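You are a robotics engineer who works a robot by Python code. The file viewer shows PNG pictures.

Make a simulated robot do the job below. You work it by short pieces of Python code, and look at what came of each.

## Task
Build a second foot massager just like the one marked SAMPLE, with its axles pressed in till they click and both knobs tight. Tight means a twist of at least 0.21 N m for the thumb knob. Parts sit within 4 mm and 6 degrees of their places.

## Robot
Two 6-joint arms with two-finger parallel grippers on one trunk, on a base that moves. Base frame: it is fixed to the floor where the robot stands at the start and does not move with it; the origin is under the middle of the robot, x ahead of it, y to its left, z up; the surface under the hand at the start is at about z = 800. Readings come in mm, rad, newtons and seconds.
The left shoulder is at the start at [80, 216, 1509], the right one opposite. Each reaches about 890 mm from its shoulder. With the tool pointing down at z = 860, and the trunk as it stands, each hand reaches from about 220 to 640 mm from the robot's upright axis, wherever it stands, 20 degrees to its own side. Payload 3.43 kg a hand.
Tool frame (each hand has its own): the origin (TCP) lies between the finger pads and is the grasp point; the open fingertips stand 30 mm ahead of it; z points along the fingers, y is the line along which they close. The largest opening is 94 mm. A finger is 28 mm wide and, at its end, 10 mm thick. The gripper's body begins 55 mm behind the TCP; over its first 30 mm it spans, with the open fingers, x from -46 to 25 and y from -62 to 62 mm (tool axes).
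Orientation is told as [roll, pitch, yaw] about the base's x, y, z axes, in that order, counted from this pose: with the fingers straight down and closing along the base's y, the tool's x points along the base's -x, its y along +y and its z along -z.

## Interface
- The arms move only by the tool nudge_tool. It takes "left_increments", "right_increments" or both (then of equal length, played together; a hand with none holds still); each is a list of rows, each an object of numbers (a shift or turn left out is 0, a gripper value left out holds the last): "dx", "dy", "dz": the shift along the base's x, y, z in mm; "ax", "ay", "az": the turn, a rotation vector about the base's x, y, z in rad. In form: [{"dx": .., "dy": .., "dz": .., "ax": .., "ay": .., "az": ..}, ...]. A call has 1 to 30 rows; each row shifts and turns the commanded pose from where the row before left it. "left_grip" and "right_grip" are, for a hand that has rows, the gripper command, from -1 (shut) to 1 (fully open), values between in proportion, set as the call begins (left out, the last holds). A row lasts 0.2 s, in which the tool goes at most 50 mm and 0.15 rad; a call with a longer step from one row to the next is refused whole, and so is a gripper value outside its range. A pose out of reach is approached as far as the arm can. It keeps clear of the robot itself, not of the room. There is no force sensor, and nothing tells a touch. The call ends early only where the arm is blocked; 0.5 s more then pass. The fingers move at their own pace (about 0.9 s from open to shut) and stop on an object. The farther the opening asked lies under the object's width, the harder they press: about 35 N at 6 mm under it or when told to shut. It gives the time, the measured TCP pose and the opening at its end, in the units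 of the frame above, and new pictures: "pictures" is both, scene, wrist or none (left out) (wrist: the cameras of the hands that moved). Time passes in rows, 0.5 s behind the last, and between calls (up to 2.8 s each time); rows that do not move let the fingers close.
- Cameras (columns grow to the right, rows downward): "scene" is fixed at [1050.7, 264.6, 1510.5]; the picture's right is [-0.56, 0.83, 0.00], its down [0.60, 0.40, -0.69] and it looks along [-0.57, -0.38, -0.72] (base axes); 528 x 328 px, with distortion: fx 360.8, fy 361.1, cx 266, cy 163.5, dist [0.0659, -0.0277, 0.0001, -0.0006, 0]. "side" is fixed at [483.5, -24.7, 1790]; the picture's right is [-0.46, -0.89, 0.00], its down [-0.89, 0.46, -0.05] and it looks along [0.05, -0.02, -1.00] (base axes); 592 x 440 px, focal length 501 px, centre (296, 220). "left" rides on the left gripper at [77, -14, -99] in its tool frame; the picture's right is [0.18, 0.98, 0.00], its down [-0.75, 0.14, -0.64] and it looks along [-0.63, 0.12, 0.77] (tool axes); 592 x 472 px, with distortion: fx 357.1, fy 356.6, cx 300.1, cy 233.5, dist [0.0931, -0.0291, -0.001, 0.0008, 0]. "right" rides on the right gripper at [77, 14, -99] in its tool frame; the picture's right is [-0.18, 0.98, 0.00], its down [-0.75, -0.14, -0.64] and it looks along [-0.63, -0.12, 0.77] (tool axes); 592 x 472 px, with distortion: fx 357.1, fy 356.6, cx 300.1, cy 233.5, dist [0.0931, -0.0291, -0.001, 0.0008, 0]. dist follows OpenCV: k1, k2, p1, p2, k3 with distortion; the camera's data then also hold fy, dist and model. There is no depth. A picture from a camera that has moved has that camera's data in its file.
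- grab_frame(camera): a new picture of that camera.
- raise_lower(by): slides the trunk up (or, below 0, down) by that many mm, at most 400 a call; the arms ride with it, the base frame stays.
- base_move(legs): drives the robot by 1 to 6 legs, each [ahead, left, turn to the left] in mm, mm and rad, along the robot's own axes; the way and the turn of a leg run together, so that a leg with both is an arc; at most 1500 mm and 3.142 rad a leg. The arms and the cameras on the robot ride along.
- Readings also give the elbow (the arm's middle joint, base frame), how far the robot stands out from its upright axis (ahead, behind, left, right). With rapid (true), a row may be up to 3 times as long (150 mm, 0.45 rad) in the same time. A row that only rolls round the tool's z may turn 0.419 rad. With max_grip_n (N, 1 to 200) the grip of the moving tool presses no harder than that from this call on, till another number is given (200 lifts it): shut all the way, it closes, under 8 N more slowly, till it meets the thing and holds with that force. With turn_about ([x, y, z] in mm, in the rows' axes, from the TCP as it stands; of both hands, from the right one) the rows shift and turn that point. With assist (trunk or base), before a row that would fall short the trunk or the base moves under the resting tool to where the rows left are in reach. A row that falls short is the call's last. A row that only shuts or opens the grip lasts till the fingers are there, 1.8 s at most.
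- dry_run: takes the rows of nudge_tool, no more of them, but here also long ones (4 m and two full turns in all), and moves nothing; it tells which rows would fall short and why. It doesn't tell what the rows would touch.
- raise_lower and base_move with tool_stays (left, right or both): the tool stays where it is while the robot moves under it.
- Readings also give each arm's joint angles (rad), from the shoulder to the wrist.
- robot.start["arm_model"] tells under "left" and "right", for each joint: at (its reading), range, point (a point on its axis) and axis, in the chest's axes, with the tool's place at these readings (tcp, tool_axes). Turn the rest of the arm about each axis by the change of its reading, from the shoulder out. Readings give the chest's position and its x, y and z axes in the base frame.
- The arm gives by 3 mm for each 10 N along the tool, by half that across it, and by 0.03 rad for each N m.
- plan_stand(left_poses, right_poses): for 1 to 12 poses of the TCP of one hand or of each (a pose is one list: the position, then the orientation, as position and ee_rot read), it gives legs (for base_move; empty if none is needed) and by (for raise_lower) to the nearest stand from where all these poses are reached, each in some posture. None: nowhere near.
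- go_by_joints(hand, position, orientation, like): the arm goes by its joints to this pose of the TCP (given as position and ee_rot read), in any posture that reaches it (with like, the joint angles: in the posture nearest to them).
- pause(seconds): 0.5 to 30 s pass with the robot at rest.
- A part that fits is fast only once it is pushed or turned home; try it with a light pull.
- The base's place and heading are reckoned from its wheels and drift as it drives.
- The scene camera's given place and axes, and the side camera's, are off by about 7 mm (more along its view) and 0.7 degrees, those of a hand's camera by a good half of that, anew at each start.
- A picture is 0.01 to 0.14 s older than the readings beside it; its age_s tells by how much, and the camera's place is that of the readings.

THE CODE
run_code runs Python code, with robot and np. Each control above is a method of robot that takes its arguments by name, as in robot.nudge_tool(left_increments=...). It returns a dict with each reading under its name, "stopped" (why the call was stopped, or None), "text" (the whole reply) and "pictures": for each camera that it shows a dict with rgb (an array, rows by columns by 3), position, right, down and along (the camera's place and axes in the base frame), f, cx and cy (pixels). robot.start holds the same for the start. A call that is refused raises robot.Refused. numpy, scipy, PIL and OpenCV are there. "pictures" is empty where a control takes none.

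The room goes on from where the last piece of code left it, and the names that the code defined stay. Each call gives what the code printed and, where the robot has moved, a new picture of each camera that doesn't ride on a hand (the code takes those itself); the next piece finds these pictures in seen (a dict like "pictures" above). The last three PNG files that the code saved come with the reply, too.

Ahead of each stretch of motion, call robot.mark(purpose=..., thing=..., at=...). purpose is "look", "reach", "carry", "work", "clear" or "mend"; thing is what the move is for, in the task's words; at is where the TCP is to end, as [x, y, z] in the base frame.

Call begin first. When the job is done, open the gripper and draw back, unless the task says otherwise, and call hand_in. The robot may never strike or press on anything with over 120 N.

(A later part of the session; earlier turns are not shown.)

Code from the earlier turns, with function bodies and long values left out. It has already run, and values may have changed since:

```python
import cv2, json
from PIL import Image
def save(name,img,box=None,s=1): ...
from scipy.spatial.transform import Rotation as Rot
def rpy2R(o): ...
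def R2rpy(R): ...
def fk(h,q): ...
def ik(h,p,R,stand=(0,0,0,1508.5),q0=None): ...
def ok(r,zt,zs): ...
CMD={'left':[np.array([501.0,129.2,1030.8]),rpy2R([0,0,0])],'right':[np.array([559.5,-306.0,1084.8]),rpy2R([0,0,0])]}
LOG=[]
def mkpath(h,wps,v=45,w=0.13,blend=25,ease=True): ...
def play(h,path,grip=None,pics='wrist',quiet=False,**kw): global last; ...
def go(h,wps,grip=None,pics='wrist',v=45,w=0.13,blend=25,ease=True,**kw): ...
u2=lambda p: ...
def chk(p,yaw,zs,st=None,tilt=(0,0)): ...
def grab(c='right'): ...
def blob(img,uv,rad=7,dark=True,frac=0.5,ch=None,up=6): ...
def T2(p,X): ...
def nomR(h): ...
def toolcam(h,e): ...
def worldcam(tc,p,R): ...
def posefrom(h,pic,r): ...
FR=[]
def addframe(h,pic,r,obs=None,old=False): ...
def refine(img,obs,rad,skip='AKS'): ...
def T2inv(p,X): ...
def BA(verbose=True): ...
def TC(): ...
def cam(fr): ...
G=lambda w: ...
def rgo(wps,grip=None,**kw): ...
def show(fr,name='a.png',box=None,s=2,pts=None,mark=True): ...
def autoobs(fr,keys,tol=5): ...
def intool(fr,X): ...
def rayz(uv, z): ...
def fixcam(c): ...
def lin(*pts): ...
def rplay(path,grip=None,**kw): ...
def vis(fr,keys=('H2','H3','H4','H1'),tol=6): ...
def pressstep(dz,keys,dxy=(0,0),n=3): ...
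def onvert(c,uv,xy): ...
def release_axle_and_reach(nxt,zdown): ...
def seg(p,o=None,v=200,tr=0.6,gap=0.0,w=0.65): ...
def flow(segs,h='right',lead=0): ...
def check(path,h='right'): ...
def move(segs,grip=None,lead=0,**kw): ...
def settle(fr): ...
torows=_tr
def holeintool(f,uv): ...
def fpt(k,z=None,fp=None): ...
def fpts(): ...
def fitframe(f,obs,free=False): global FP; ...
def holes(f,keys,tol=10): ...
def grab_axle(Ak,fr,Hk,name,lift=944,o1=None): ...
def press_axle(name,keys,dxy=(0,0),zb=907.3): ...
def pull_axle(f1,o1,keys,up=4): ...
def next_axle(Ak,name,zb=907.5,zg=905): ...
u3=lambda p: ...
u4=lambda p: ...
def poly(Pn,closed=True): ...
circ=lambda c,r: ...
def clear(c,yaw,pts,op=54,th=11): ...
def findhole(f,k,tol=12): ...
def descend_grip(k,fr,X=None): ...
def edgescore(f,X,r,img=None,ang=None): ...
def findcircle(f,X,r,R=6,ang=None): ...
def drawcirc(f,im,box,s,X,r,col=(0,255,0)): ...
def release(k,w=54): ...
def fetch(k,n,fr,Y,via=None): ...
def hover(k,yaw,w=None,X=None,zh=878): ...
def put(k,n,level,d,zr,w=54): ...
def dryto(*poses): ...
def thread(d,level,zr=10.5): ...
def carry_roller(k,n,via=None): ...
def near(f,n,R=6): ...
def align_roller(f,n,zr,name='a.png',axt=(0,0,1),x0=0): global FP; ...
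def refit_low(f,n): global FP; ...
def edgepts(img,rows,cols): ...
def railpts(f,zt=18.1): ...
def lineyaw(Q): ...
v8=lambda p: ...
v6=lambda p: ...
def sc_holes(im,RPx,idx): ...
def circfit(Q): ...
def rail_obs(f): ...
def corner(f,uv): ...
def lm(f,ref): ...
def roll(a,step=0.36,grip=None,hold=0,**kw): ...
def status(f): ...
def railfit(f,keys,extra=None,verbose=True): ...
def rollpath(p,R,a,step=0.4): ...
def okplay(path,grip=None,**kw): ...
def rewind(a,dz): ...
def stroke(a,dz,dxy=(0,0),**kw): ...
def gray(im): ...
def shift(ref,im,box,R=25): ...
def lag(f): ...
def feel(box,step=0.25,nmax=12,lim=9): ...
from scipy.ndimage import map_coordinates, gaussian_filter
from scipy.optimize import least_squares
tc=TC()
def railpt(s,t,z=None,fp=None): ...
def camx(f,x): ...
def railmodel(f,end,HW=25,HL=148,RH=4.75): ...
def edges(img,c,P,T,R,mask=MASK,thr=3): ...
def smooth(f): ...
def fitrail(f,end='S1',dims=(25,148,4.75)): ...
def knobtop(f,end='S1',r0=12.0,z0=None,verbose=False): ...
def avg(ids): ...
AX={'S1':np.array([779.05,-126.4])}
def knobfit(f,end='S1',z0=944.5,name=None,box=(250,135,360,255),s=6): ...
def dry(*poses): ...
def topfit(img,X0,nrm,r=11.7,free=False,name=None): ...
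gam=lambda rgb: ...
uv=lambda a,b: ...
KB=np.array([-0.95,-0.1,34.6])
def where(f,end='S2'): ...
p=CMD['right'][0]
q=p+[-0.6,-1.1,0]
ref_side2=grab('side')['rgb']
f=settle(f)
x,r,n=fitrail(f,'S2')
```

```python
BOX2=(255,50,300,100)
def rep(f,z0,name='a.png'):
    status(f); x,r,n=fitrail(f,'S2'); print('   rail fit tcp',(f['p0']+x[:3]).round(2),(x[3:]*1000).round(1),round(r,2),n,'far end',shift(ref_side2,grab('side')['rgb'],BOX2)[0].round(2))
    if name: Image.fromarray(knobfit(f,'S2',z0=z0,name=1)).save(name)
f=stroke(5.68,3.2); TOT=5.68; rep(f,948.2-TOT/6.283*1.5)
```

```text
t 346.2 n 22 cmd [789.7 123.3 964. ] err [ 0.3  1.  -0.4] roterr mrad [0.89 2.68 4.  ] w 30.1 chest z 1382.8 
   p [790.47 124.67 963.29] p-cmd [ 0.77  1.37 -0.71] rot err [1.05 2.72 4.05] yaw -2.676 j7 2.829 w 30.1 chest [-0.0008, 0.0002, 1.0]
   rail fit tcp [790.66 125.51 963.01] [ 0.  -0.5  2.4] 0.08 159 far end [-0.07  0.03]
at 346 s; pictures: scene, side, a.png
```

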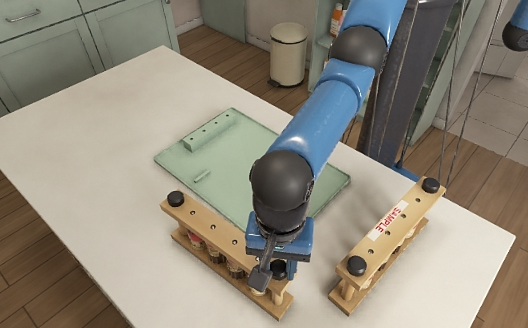

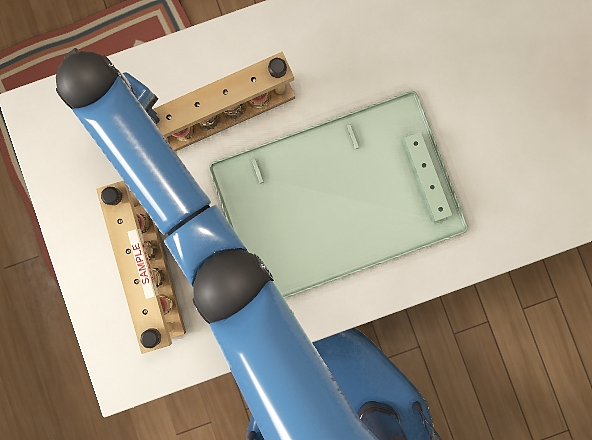

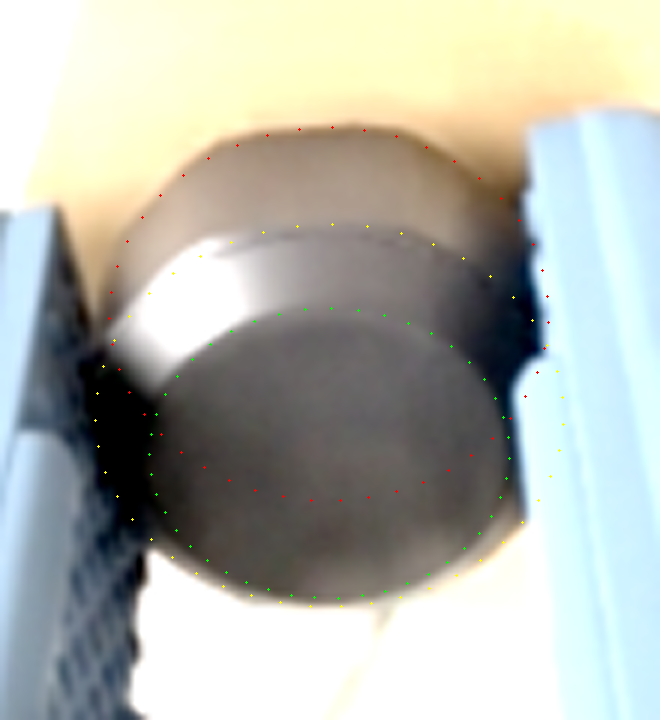

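```python
for k,up in enumerate((2.0,2.2)):
    f=rewind(5.68,up); rep(f,0,None)
    assert f['p0'][2]>960.0
    f=stroke(5.68,3.2); TOT+=5.68; rep(f,948.2-TOT/6.283*1.5,'ab'[k]+'.png')
    assert lag(f)<9
```

```text
t 350.3 n 19 cmd [789.7 123.3 966. ] err [ 2.1  0.7 -1.4] roterr mrad [-5.8   1.82  6.  ] w 44.1 chest z 1384.4 
   p [791.85 123.99 964.67] p-cmd [ 2.15  0.69 -1.33] rot err [-5.09  2.1   6.03] yaw 3.006 j7 -2.85 w 44.1 chest [0.0001, 0.0001, 1.0]
   rail fit tcp [791.05 124.15 963.95] [ 0.3 -1.4  0.8] 0.1 175 far end [-0.05  0.04]
t 355.8 n 22 cmd [789.7 123.3 962.8] err [ 2.6  2.  -1.2] roterr mrad [-6.28 -5.35 -2.01] w 30.5 chest z 1384.4 
   p [791.96 125.26 961.4 ] p-cmd [ 2.26  1.96 -1.4 ] rot err [-4.15 -5.2  -1.23] yaw -2.681 j7 2.836 w 30.5 chest [0.0, 0.0004, 1.0]
   rail fit tcp [791.21 126.04 961.75] [ 0.  -0.2  2.3] 0.07 159 far end [ 0.08 -0.02]
t 359.9 n 19 cmd [789.7 123.3 965. ] err [ 1.6  1.4 -2. ] roterr mrad [-3.41  4.51  6.01] w 44.4 chest z 1384.4 
   p [791.21 124.74 963.19] p-cmd [ 1.51  1.44 -1.81] rot err [-3.53  3.61  6.73] yaw 3.007 j7 -2.85 w 44.4 chest [0.0001, 0.0001, 1.0]
   rail fit tcp [790.6  125.44 962.93] [ 0.4 -0.7  1.2] 0.08 173 far end [ 0.08 -0.03]
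t 365.3 n 22 cmd [789.7 123.3 961.8] err [1.3 0.5 0.1] roterr mrad [-1.79  1.34  1.  ] w 30.5 chest z 1384.4 
   p [791.4  124.62 961.74] p-cmd [ 1.7   1.32 -0.06] rot err [-1.17  0.6   1.23] yaw -2.679 j7 2.833 w 30.5 chest [-0.0003, 0.0001, 1.0]
   rail fit tcp [790.76 125.67 961.15] [ 0.1 -0.2  3.4] 0.07 158 far end [ 0.04 -0.02]
at 365 s; pictures: scene, side, a.png, b.png
```

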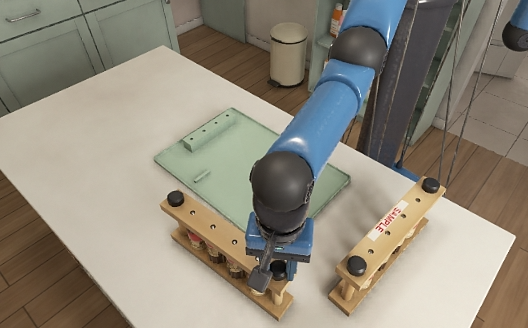

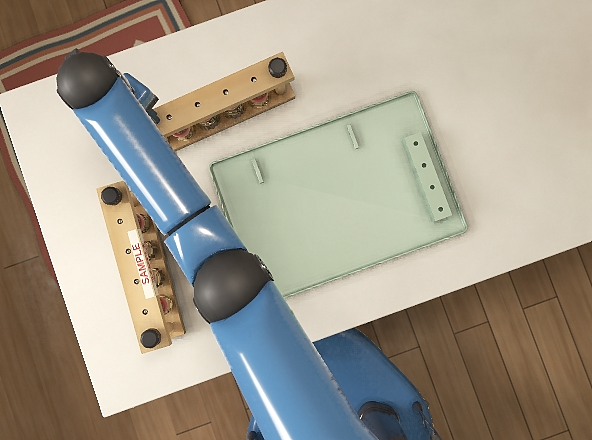

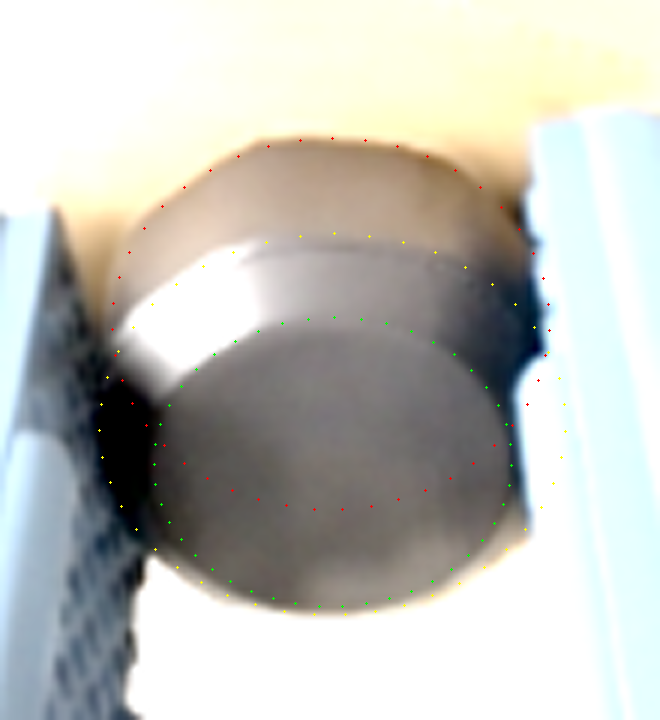

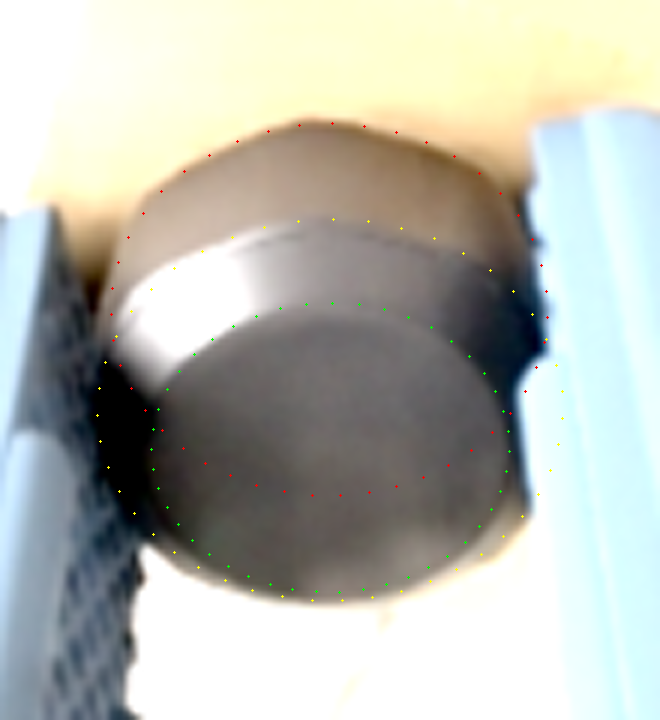

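```python
f=rewind(5.68,2.6); rep(f,0,None)
assert f['p0'][2]>960.0
f=stroke(5.68,3.2); TOT+=5.68; rep(f,948.2-TOT/6.283*1.5,'a.png'); print(TOT,948.2-TOT/6.283*1.5)
```

```text
t 369.4 n 19 cmd [789.7 123.3 964.4] err [ 1.6  0.9 -4. ] roterr mrad [-3.82  1.54  7.  ] w 44.3 chest z 1384.4 
   p [791.77 125.29 960.8 ] p-cmd [ 2.07  1.99 -3.6 ] rot err [-3.98  1.19  7.46] yaw 3.007 j7 -2.852 w 44.3 chest [0.0002, 0.0001, 1.0]
   rail fit tcp [791.36 125.37 960.99] [ 0.2 -0.8  0.9] 0.08 168 far end [ 0.04 -0.02]
t 374.6 n 22 cmd [789.7 123.3 961.2] err [ 0.4  1.7 -1.3] roterr mrad [-0.91 -4.92 -1.01] w 30.8 chest z 1384.4 
   p [791.02 124.84 960.24] p-cmd [ 1.32  1.54 -0.96] rot err [-0.58 -3.15 -0.09] yaw -2.68 j7 2.836 w 30.8 chest [0.0004, 0.0003, 1.0]
   rail fit tcp [791.43 125.98 959.94] [ 0.  -0.1  2.1] 0.06 153 far end [0.01 0.1 ]
22.72 942.7758395670859
at 375 s; pictures: scene, side, a.png
```

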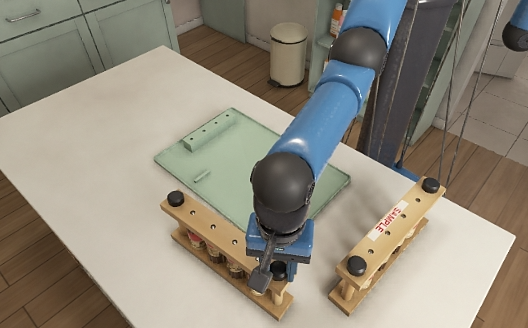

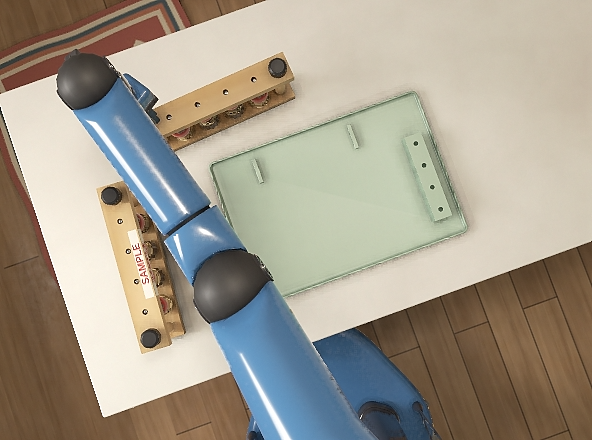

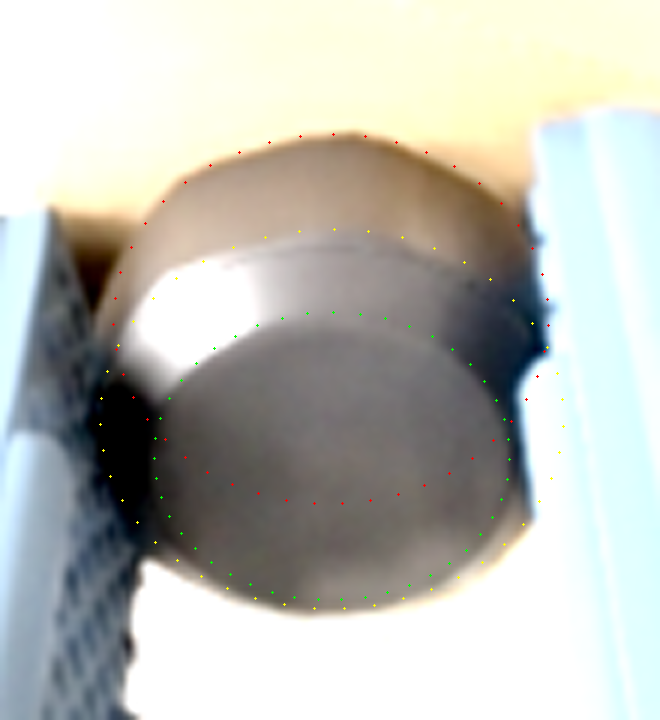

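```python
f=rewind(4.4,2.9); rep(f,0,None)
assert f['p0'][2]>959.5
f=stroke(1.9,3.0); TOT+=1.9; rep(f,942.8,None)
n0=len(FR)
if lag(f)<9: f=feel(BOX2,step=0.2,nmax=12,lim=10)
TOT+=0.2*(len(FR)-n0); print(TOT); rep(f,942.8)
```

```text
t 377.9 n 15 cmd [789.7 123.3 964.1] err [ 0.6  1.6 -3. ] roterr mrad [1.52 3.27 9.  ] w 43.9 chest z 1384.4 
   p [790.29 124.91 961.36] p-cmd [ 0.59  1.61 -2.74] rot err [1.73 3.17 8.94] yaw 1.729 j7 -1.573 w 43.9 chest [0.0002, 0.0001, 1.0]
   rail fit tcp [789.83 124.9  961.23] [-0.  -0.   0.9] 0.08 61 far end [-0.03  0.07]
t 381.5 n 12 cmd [789.7 123.3 961.1] err [0.5 1.4 0.1] roterr mrad [-0.18 -0.98  1.  ] w 30.0 chest z 1384.4 
   p [790.25 125.32 960.54] p-cmd [ 0.55  2.02 -0.56] rot err [ 0.4  -1.27  0.83] yaw -0.179 j7 0.335 w 30.0 chest [-0.0002, 0.0001, 1.0]
   rail fit tcp [789.94 125.71 960.27] [0.1 0.2 1.7] 0.07 169 far end [-0.02  0.09]
turned 0.20 lag 2.4 z 961.1 w 30.0 far end shift [ 0.01 -0.03] j1-j7 sum 0.826
turned 0.40 lag 4.4 z 960.9 w 30.0 far end shift [ 0.01 -0.01] j1-j7 sum 0.825
turned 0.60 lag 8.4 z 960.7 w 30.0 far end shift [ 0.01 -0.02] j1-j7 sum 0.821
turned 0.80 lag 16.7 z 961.0 w 30.0 far end shift [ 0.01 -0.01] j1-j7 sum 0.815
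25.419999999999998
   p [791.22 125.41 960.99] p-cmd [ 1.52  2.11 -0.11] rot err [-1.74 -1.91 16.72] yaw -0.963 j7 1.121 w 30.0 chest [-0.0005, 0.0, 1.0]
   rail fit tcp [791.67 125.55 959.64] [-0.1  0.   0.2] 0.07 41 far end [-0.01  0.09]
at 384 s; pictures: scene, side, a.png
```

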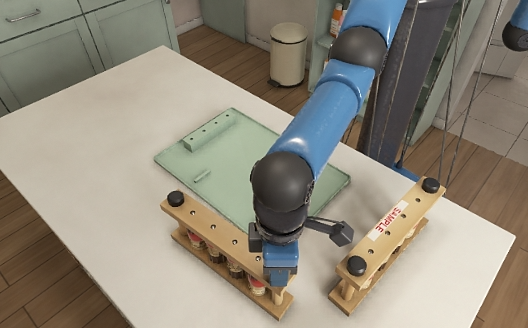

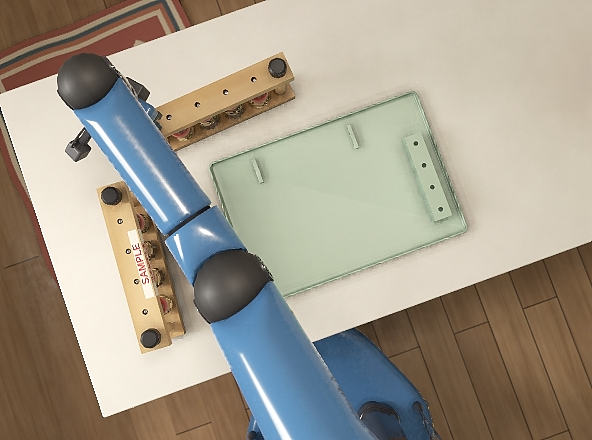

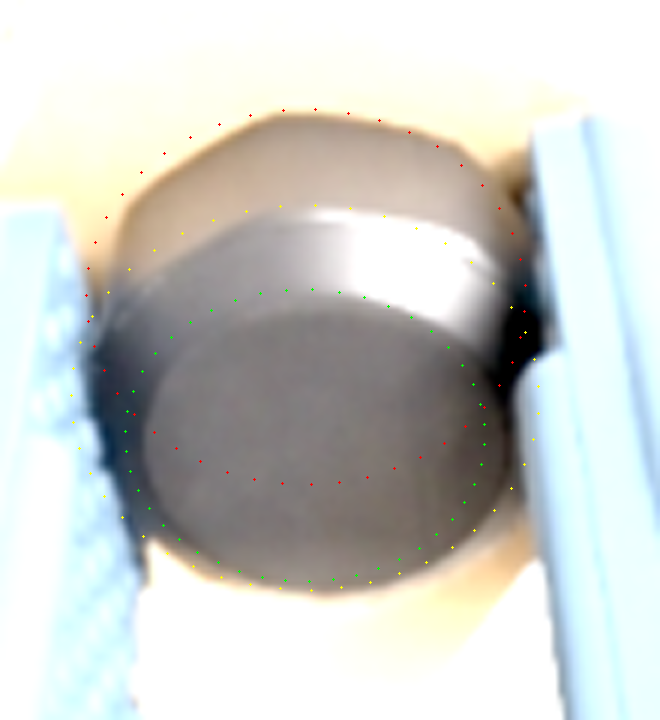

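```python
f=roll(-0.07); print('lag',lag(f),'sum',round(f['q'][0]+f['q'][6]+R2rpy(CMD['right'][1])[2],4)); rep(f,942.8,None)
segs=[seg((789.7,123.3,990),v=120,tr=0.4,gap=0.3),seg((660,40,1000),[0,0,-0.9],v=200,tr=0.6)]
print(robot.dry_run(right_increments=torows('right',flow(segs,lead=3)))['text'][:400])
for tgt in ((650,20,985),(640,0,960),(620,0,930),(680,40,1000),(690,40,1000)):
    print(tgt,dry(((789.7,123.3,990),[0,0,-1.05]),(tgt,[0,0,-1.05]))[:200])
```

```text
t 384.4 n 1 cmd [789.7 123.3 961.1] err [ 0.3  1.1 -0.1] roterr mrad [-1.95 -4.6  12.01] w 30.1 chest z 1383.8 
lag 13.72658048882996 sum 0.814
   p [790.28 125.19 961.24] p-cmd [0.58 1.89 0.14] rot err [-1.35 -2.91 13.73] yaw -1.036 j7 1.19 w 30.1 chest [-0.0005, 0.0001, 1.0]
   rail fit tcp [791.14 125.35 959.23] [-0.1 -0.   3.7] 0.05 40 far end [-0.01  0.1 ]
right hand would fall short: row 9, 10, 11, 12 (row 9: joint 5 at its end (1 is at the shoulder); short by 5.0 mm and 0.0 rad; the last pose is in reach with the trunk moved by 50.0 mm; with assist the robot looks for a place from which the rows are in reach)
(650, 20, 985) right hand would fall short: row 2 (row 2: joint 5 at its end (1 is at the shoulder); short by 61.0 mm and 0.0 rad; the last pose is in reach with the trunk moved by 50.0 mm; with assist the robot loo
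(640, 0, 960) right hand would fall short: row 2 (row 2: joint 5 at its end (1 is at the shoulder); short by 12.0 mm and 0.0 rad; the last pose is in reach with the trunk moved by 50.0 mm; with assist the robot loo
(620, 0, 930) every row is in reach
(680, 40, 1000) right hand would fall short: row 2 (row 2: joint 5 at its end (1 is at the shoulder); short by 40.0 mm and 0.0 rad; the last pose is in reach with the trunk moved by 50.0 mm; with assist the robot loo
(690, 40, 1000) right hand would fall short: row 2 (row 2: joint 5 at its end (1 is at the shoulder); short by 30.0 mm and 0.0 rad; the last pose is in reach with the trunk moved by 50.0 mm; with assist the robot loo
at 384 s; pictures: scene, side
```

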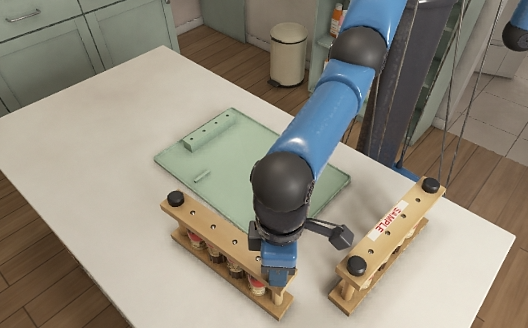

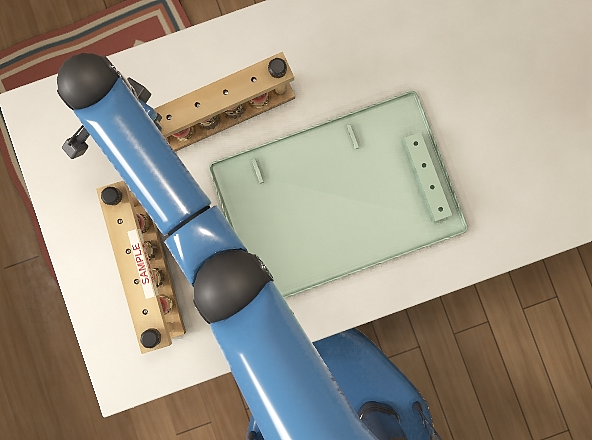

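```python
box=(245,135,365,255); tiles=[]
for g in FR[-6:]:
    im=(g['rgb'][box[1]:box[3],box[0]:box[2]].astype(np.float32)/255)**.55*255
    tiles.append(cv2.resize(im.astype(np.uint8),None,fx=4,fy=4,interpolation=cv2.INTER_CUBIC))
Image.fromarray(np.vstack([np.hstack(tiles[:3]),np.hstack(tiles[3:])])).save('a.png')
for h,c,o,r in LOG[-7:]:
    R=rpy2R(r['right_ee_rot']); e=1000*Rot.from_matrix(R@rpy2R(o).T).as_rotvec(); q=r['right_joint angles']
    print(r['t'],'yaw',round(o[2],2),'e',e.round(1),'w',r['right_gripper_width'],'sum',round(q[0]+q[6]+o[2],4),q)
# lobe phase of the knob in the tool frame, from its lower outline
def phase(g):
    img=np.stack([gaussian_filter(gam(g['rgb'])[...,k],0.5) for k in range(3)],-1)
    a=np.linspace(-1.05,1.05,70); U=np.c_[np.cos(a),np.sin(a),0*a]; T=np.c_[-np.sin(a),np.cos(a),0*a]; z=g['p0'][2]*0+33.6
    e,n,ok=edges(img,tc,np.array([0,0,z])+15.5*U,T,4,None,2.0); Q=np.array([rayz(u[None],z) for u in e[ok]])
    th=np.arctan2(Q[:,1],Q[:,0]); r=np.hypot(Q[:,0],Q[:,1]); A=np.c_[0*th+1,np.cos(th),np.sin(th),np.cos(8*th),np.sin(8*th)]
    s=least_squares(lambda x:A@x-r,[15.5,0,0,0,0],loss='cauchy',f_scale=.1).x; return round(np.arctan2(s[4],s[3])/8,3),round(np.hypot(s[3],s[4]),2)
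print([phase(g) for g in FR[-6:]])
```

```text
377.9 yaw 1.72 e [1.5 3.3 9. ] w 43.9 sum 0.821 [0.674, 0.829, 0.0, 0.857, 0.002, -1.686, -1.573]
381.5 yaw -0.18 e [-0.2 -1.   1. ] w 30.0 sum 0.829 [0.674, 0.831, 0.0, 0.852, 0.0, -1.679, 0.335]
382.2 yaw -0.38 e [ 0.6 -1.3  1. ] w 30.0 sum 0.826 [0.674, 0.833, 0.0, 0.846, 0.0, -1.677, 0.532]
382.8 yaw -0.58 e [-1.4 -0.3  4. ] w 30.0 sum 0.825 [0.674, 0.831, 0.0, 0.848, 0.0, -1.679, 0.731]
383.4 yaw -0.78 e [-1.4 -0.   8. ] w 30.0 sum 0.821 [0.674, 0.833, 0.0, 0.846, 0.0, -1.677, 0.927]
383.9 yaw -0.98 e [-1.9 -2.5 16. ] w 30.0 sum 0.815 [0.674, 0.831, 0.0, 0.85, -0.002, -1.679, 1.121]
384.4 yaw -1.05 e [-1.9 -4.6 12. ] w 30.1 sum 0.814 [0.674, 0.831, 0.0, 0.85, -0.002, -1.679, 1.19]
[(np.float64(-0.024), np.float64(0.24)), (np.float64(-0.038), np.float64(0.22)), (np.float64(-0.03), np.float64(0.23)), (np.float64(-0.023), np.float64(0.24)), (np.float64(-0.035), np.float64(0.24)), (np.float64(-0.066), np.float64(0.25))]
at 384 s; pictures: a.png
```

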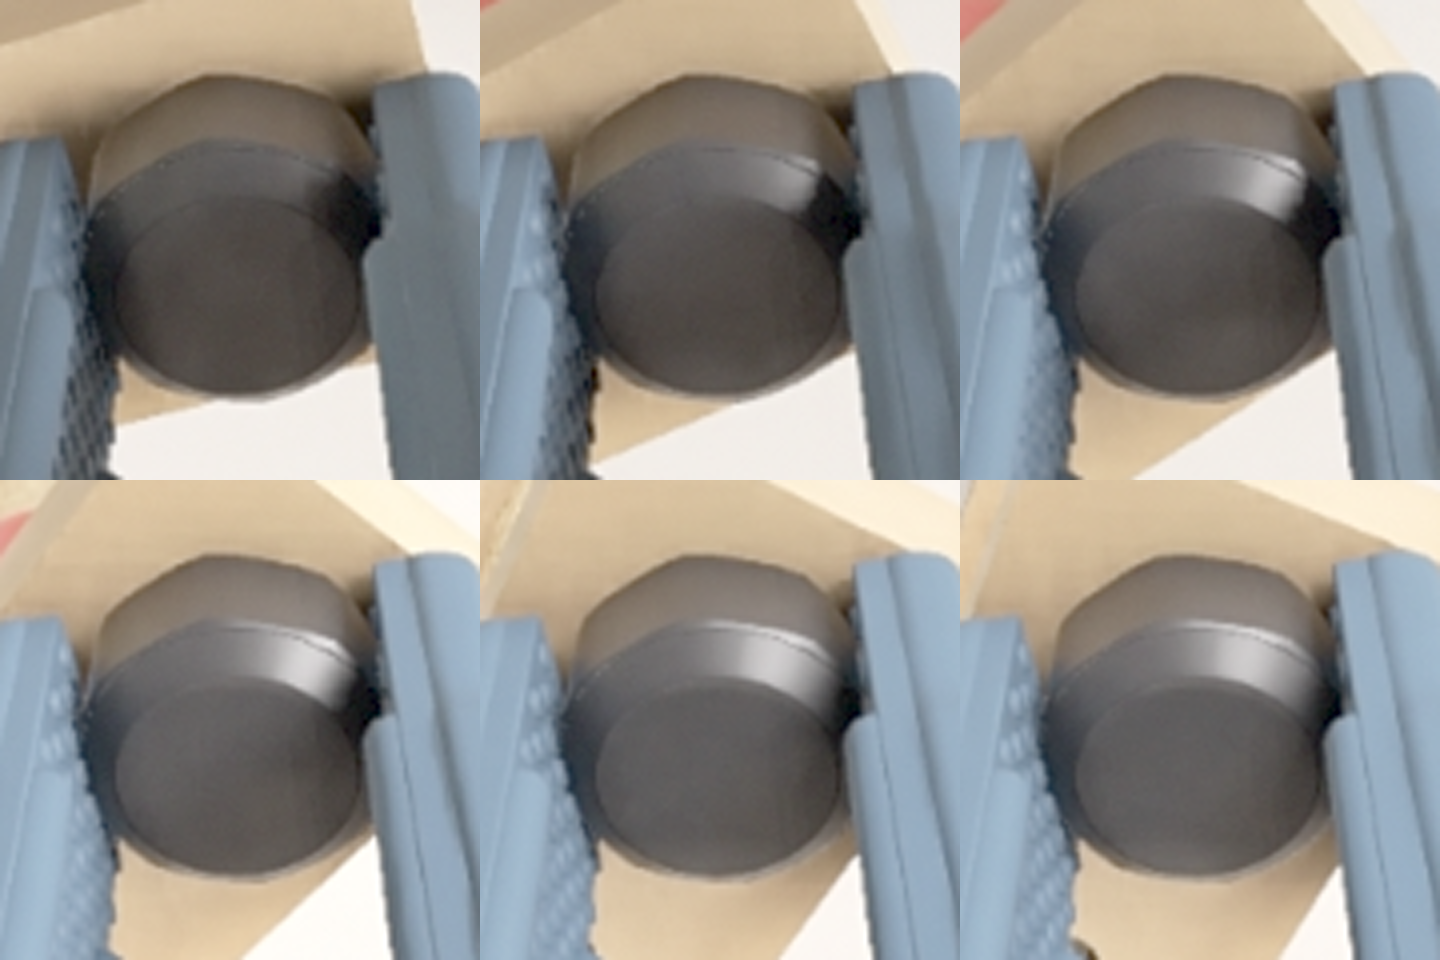

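```python
f=roll(-0.15); print('lag',lag(f),'sum',round(f['q'][0]+f['q'][6]+R2rpy(CMD['right'][1])[2],4),'phase',phase(f)); rep(f,942.8,None)
tiles=[]
for g in FR[-3:]:
    im=(g['rgb'][box[1]:box[3],box[0]:box[2]].astype(np.float32)/255)**.55*255
    tiles.append(cv2.resize(im.astype(np.uint8),None,fx=4,fy=4,interpolation=cv2.INTER_CUBIC))
Image.fromarray(np.hstack(tiles)).save('a.png')
```

```text
t 384.9 n 1 cmd [789.7 123.3 961.1] err [ 0.1  1.5 -0.4] roterr mrad [-2.05 -2.97 14.  ] w 31.0 chest z 1383.8 
lag 15.165015827508592 sum 0.812 phase (np.float64(-0.162), np.float64(0.25))
   p [790.43 125.18 960.27] p-cmd [ 0.73  1.88 -0.83] rot err [-1.37 -2.52 15.17] yaw -1.185 j7 1.34 w 31.0 chest [-0.0004, 0.0002, 1.0]
   rail fit tcp [789.92 125.64 958.7 ] [-0.   0.   3.7] 0.06 43 far end [-0.    0.11]
at 385 s; pictures: scene, side, a.png
```

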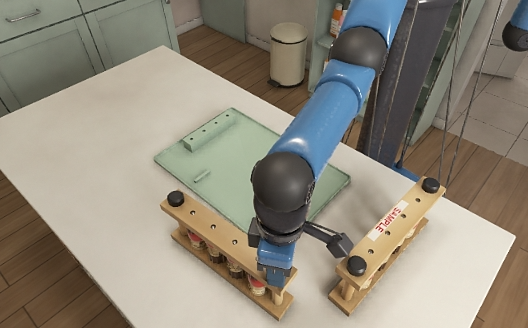

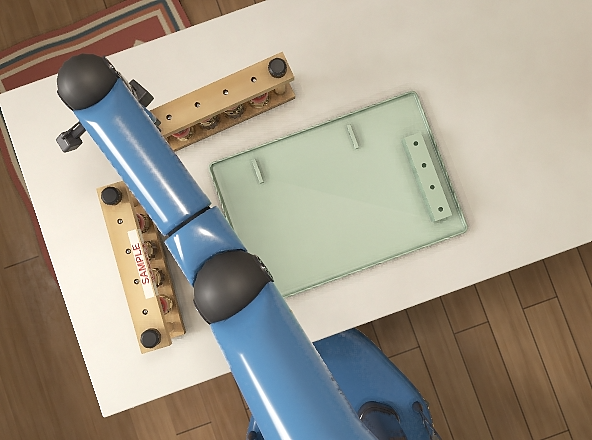

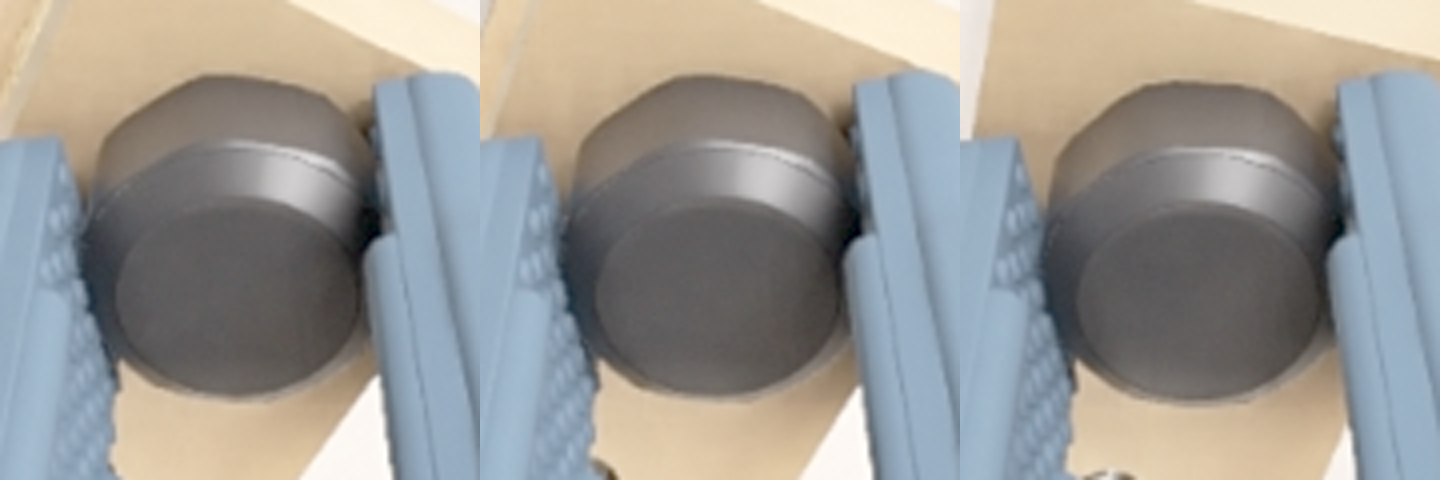

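```python
segs=[seg((789.7,123.3,988),v=120,tr=0.4,gap=0.3),seg((715,70,978),v=200,tr=0.6),seg((610,-5,920),v=200,tr=0.6)]
path=flow(segs,lead=3)
for p,R in path: print(p.round(0),end=' ')
robot.mark(purpose='clear',thing='thumb knob 2 and the finished foot massager',at=[610,-5,920])
f=move(segs,grip=80,lead=3)
s=grab('scene'); save('a.png',s['rgb'],(140,160,470,328),5)
s=grab('side'); save('b.png',s['rgb'],(70,30,330,370),3.5)
show(f,'c.png',None,2,mark=False)
```

```text
[790. 123. 961.] [790. 123. 961.] [790. 123. 961.] [790. 123. 966.] [790. 123. 978.] [783. 118. 986.] [766. 107. 985.] [740.  88. 980.] [710.  67. 971.] [681.  45. 959.] [652.  25. 943.] [629.   9. 931.] [615.  -1. 923.] [610.  -5. 920.] t 389.0 n 14 cmd [610.  -5. 920.] err [ 0.8  1.4 -2.9] roterr mrad [-2.43 -2.02  1.  ] w 80.2 chest z 1384.8
at 389 s; pictures: scene, side, a.png, b.png, c.png
```

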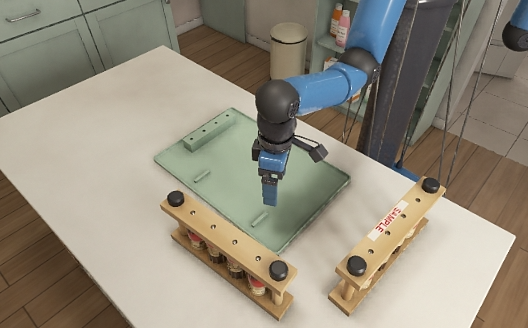

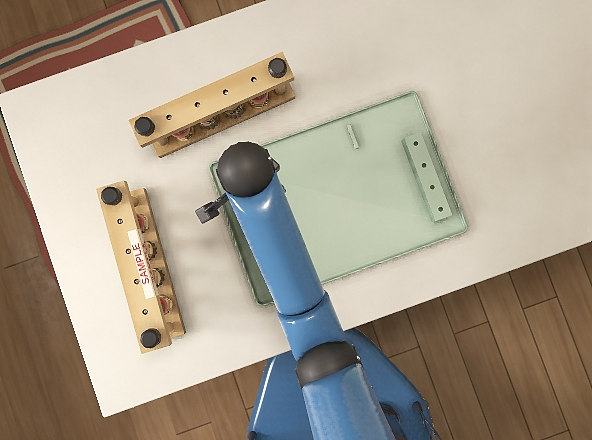

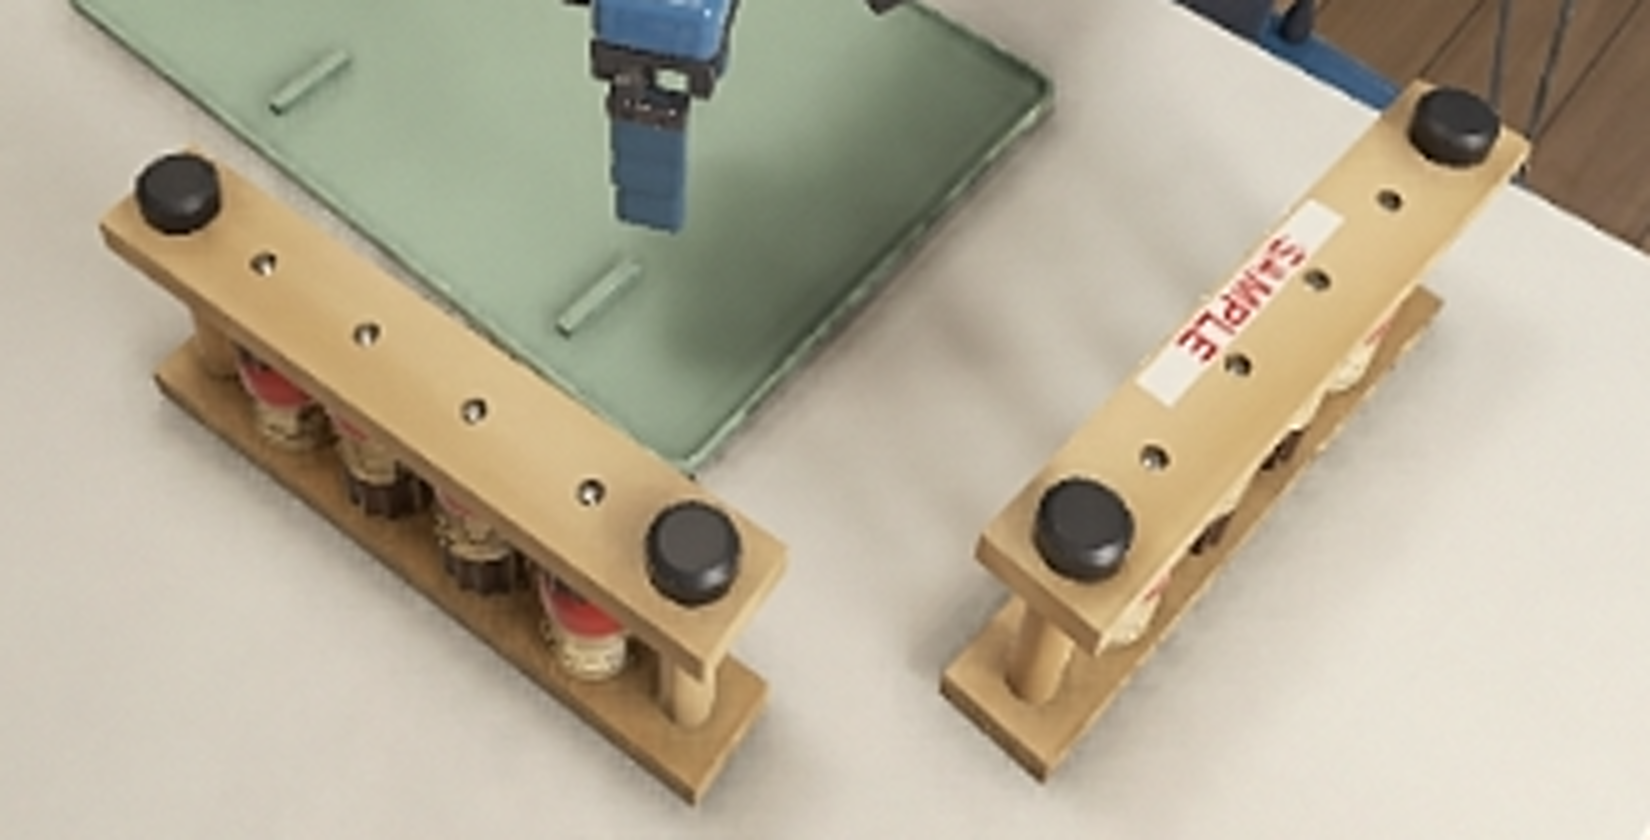

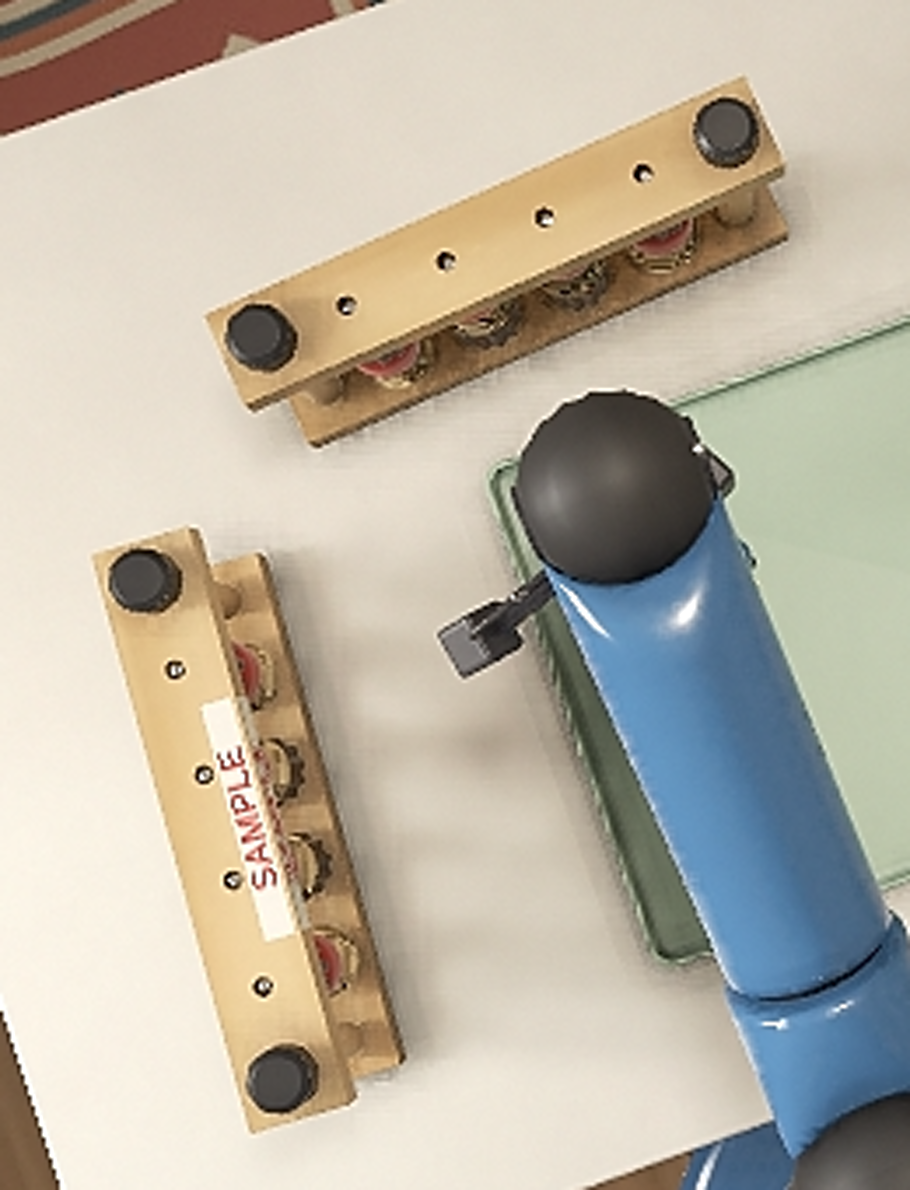

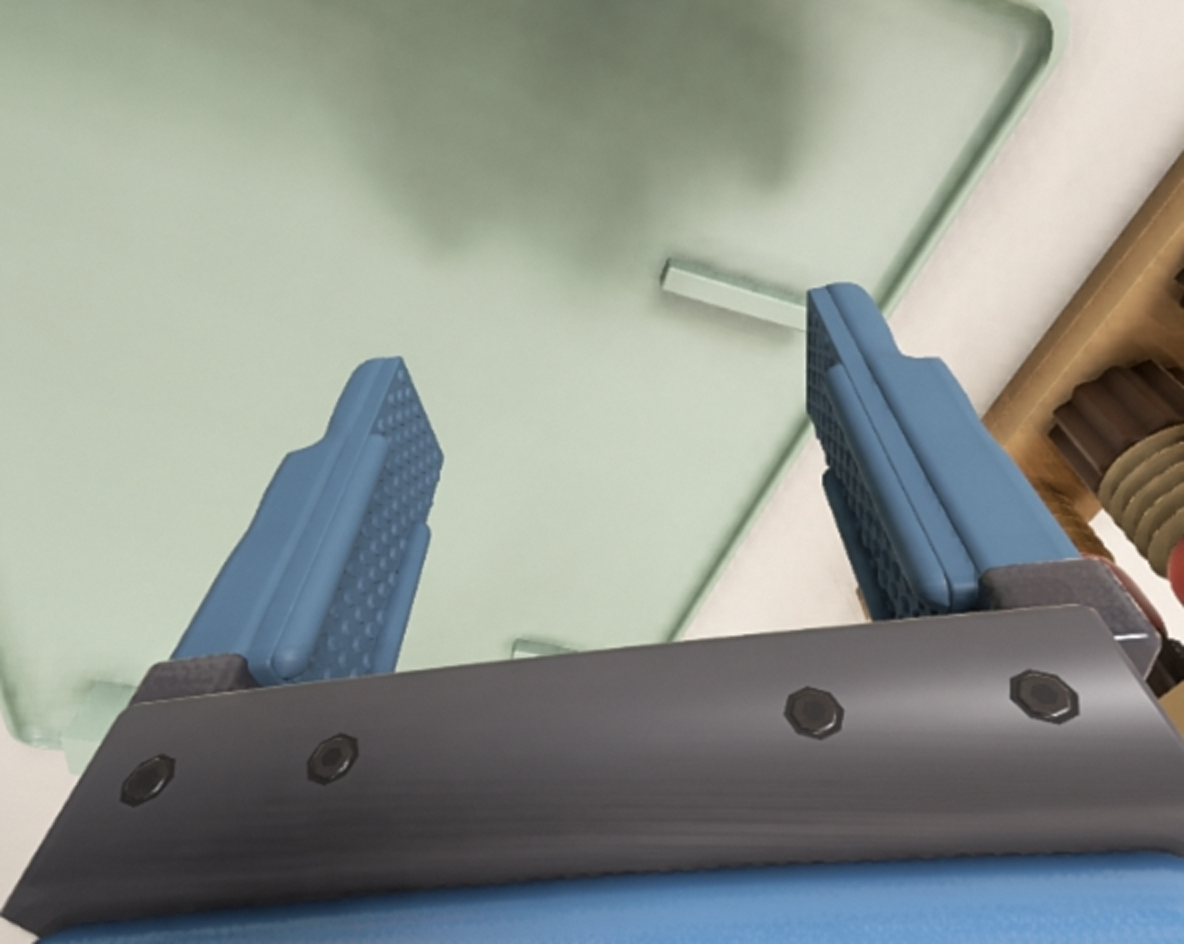

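Request:
hand_in()

```text
Handed in.
```

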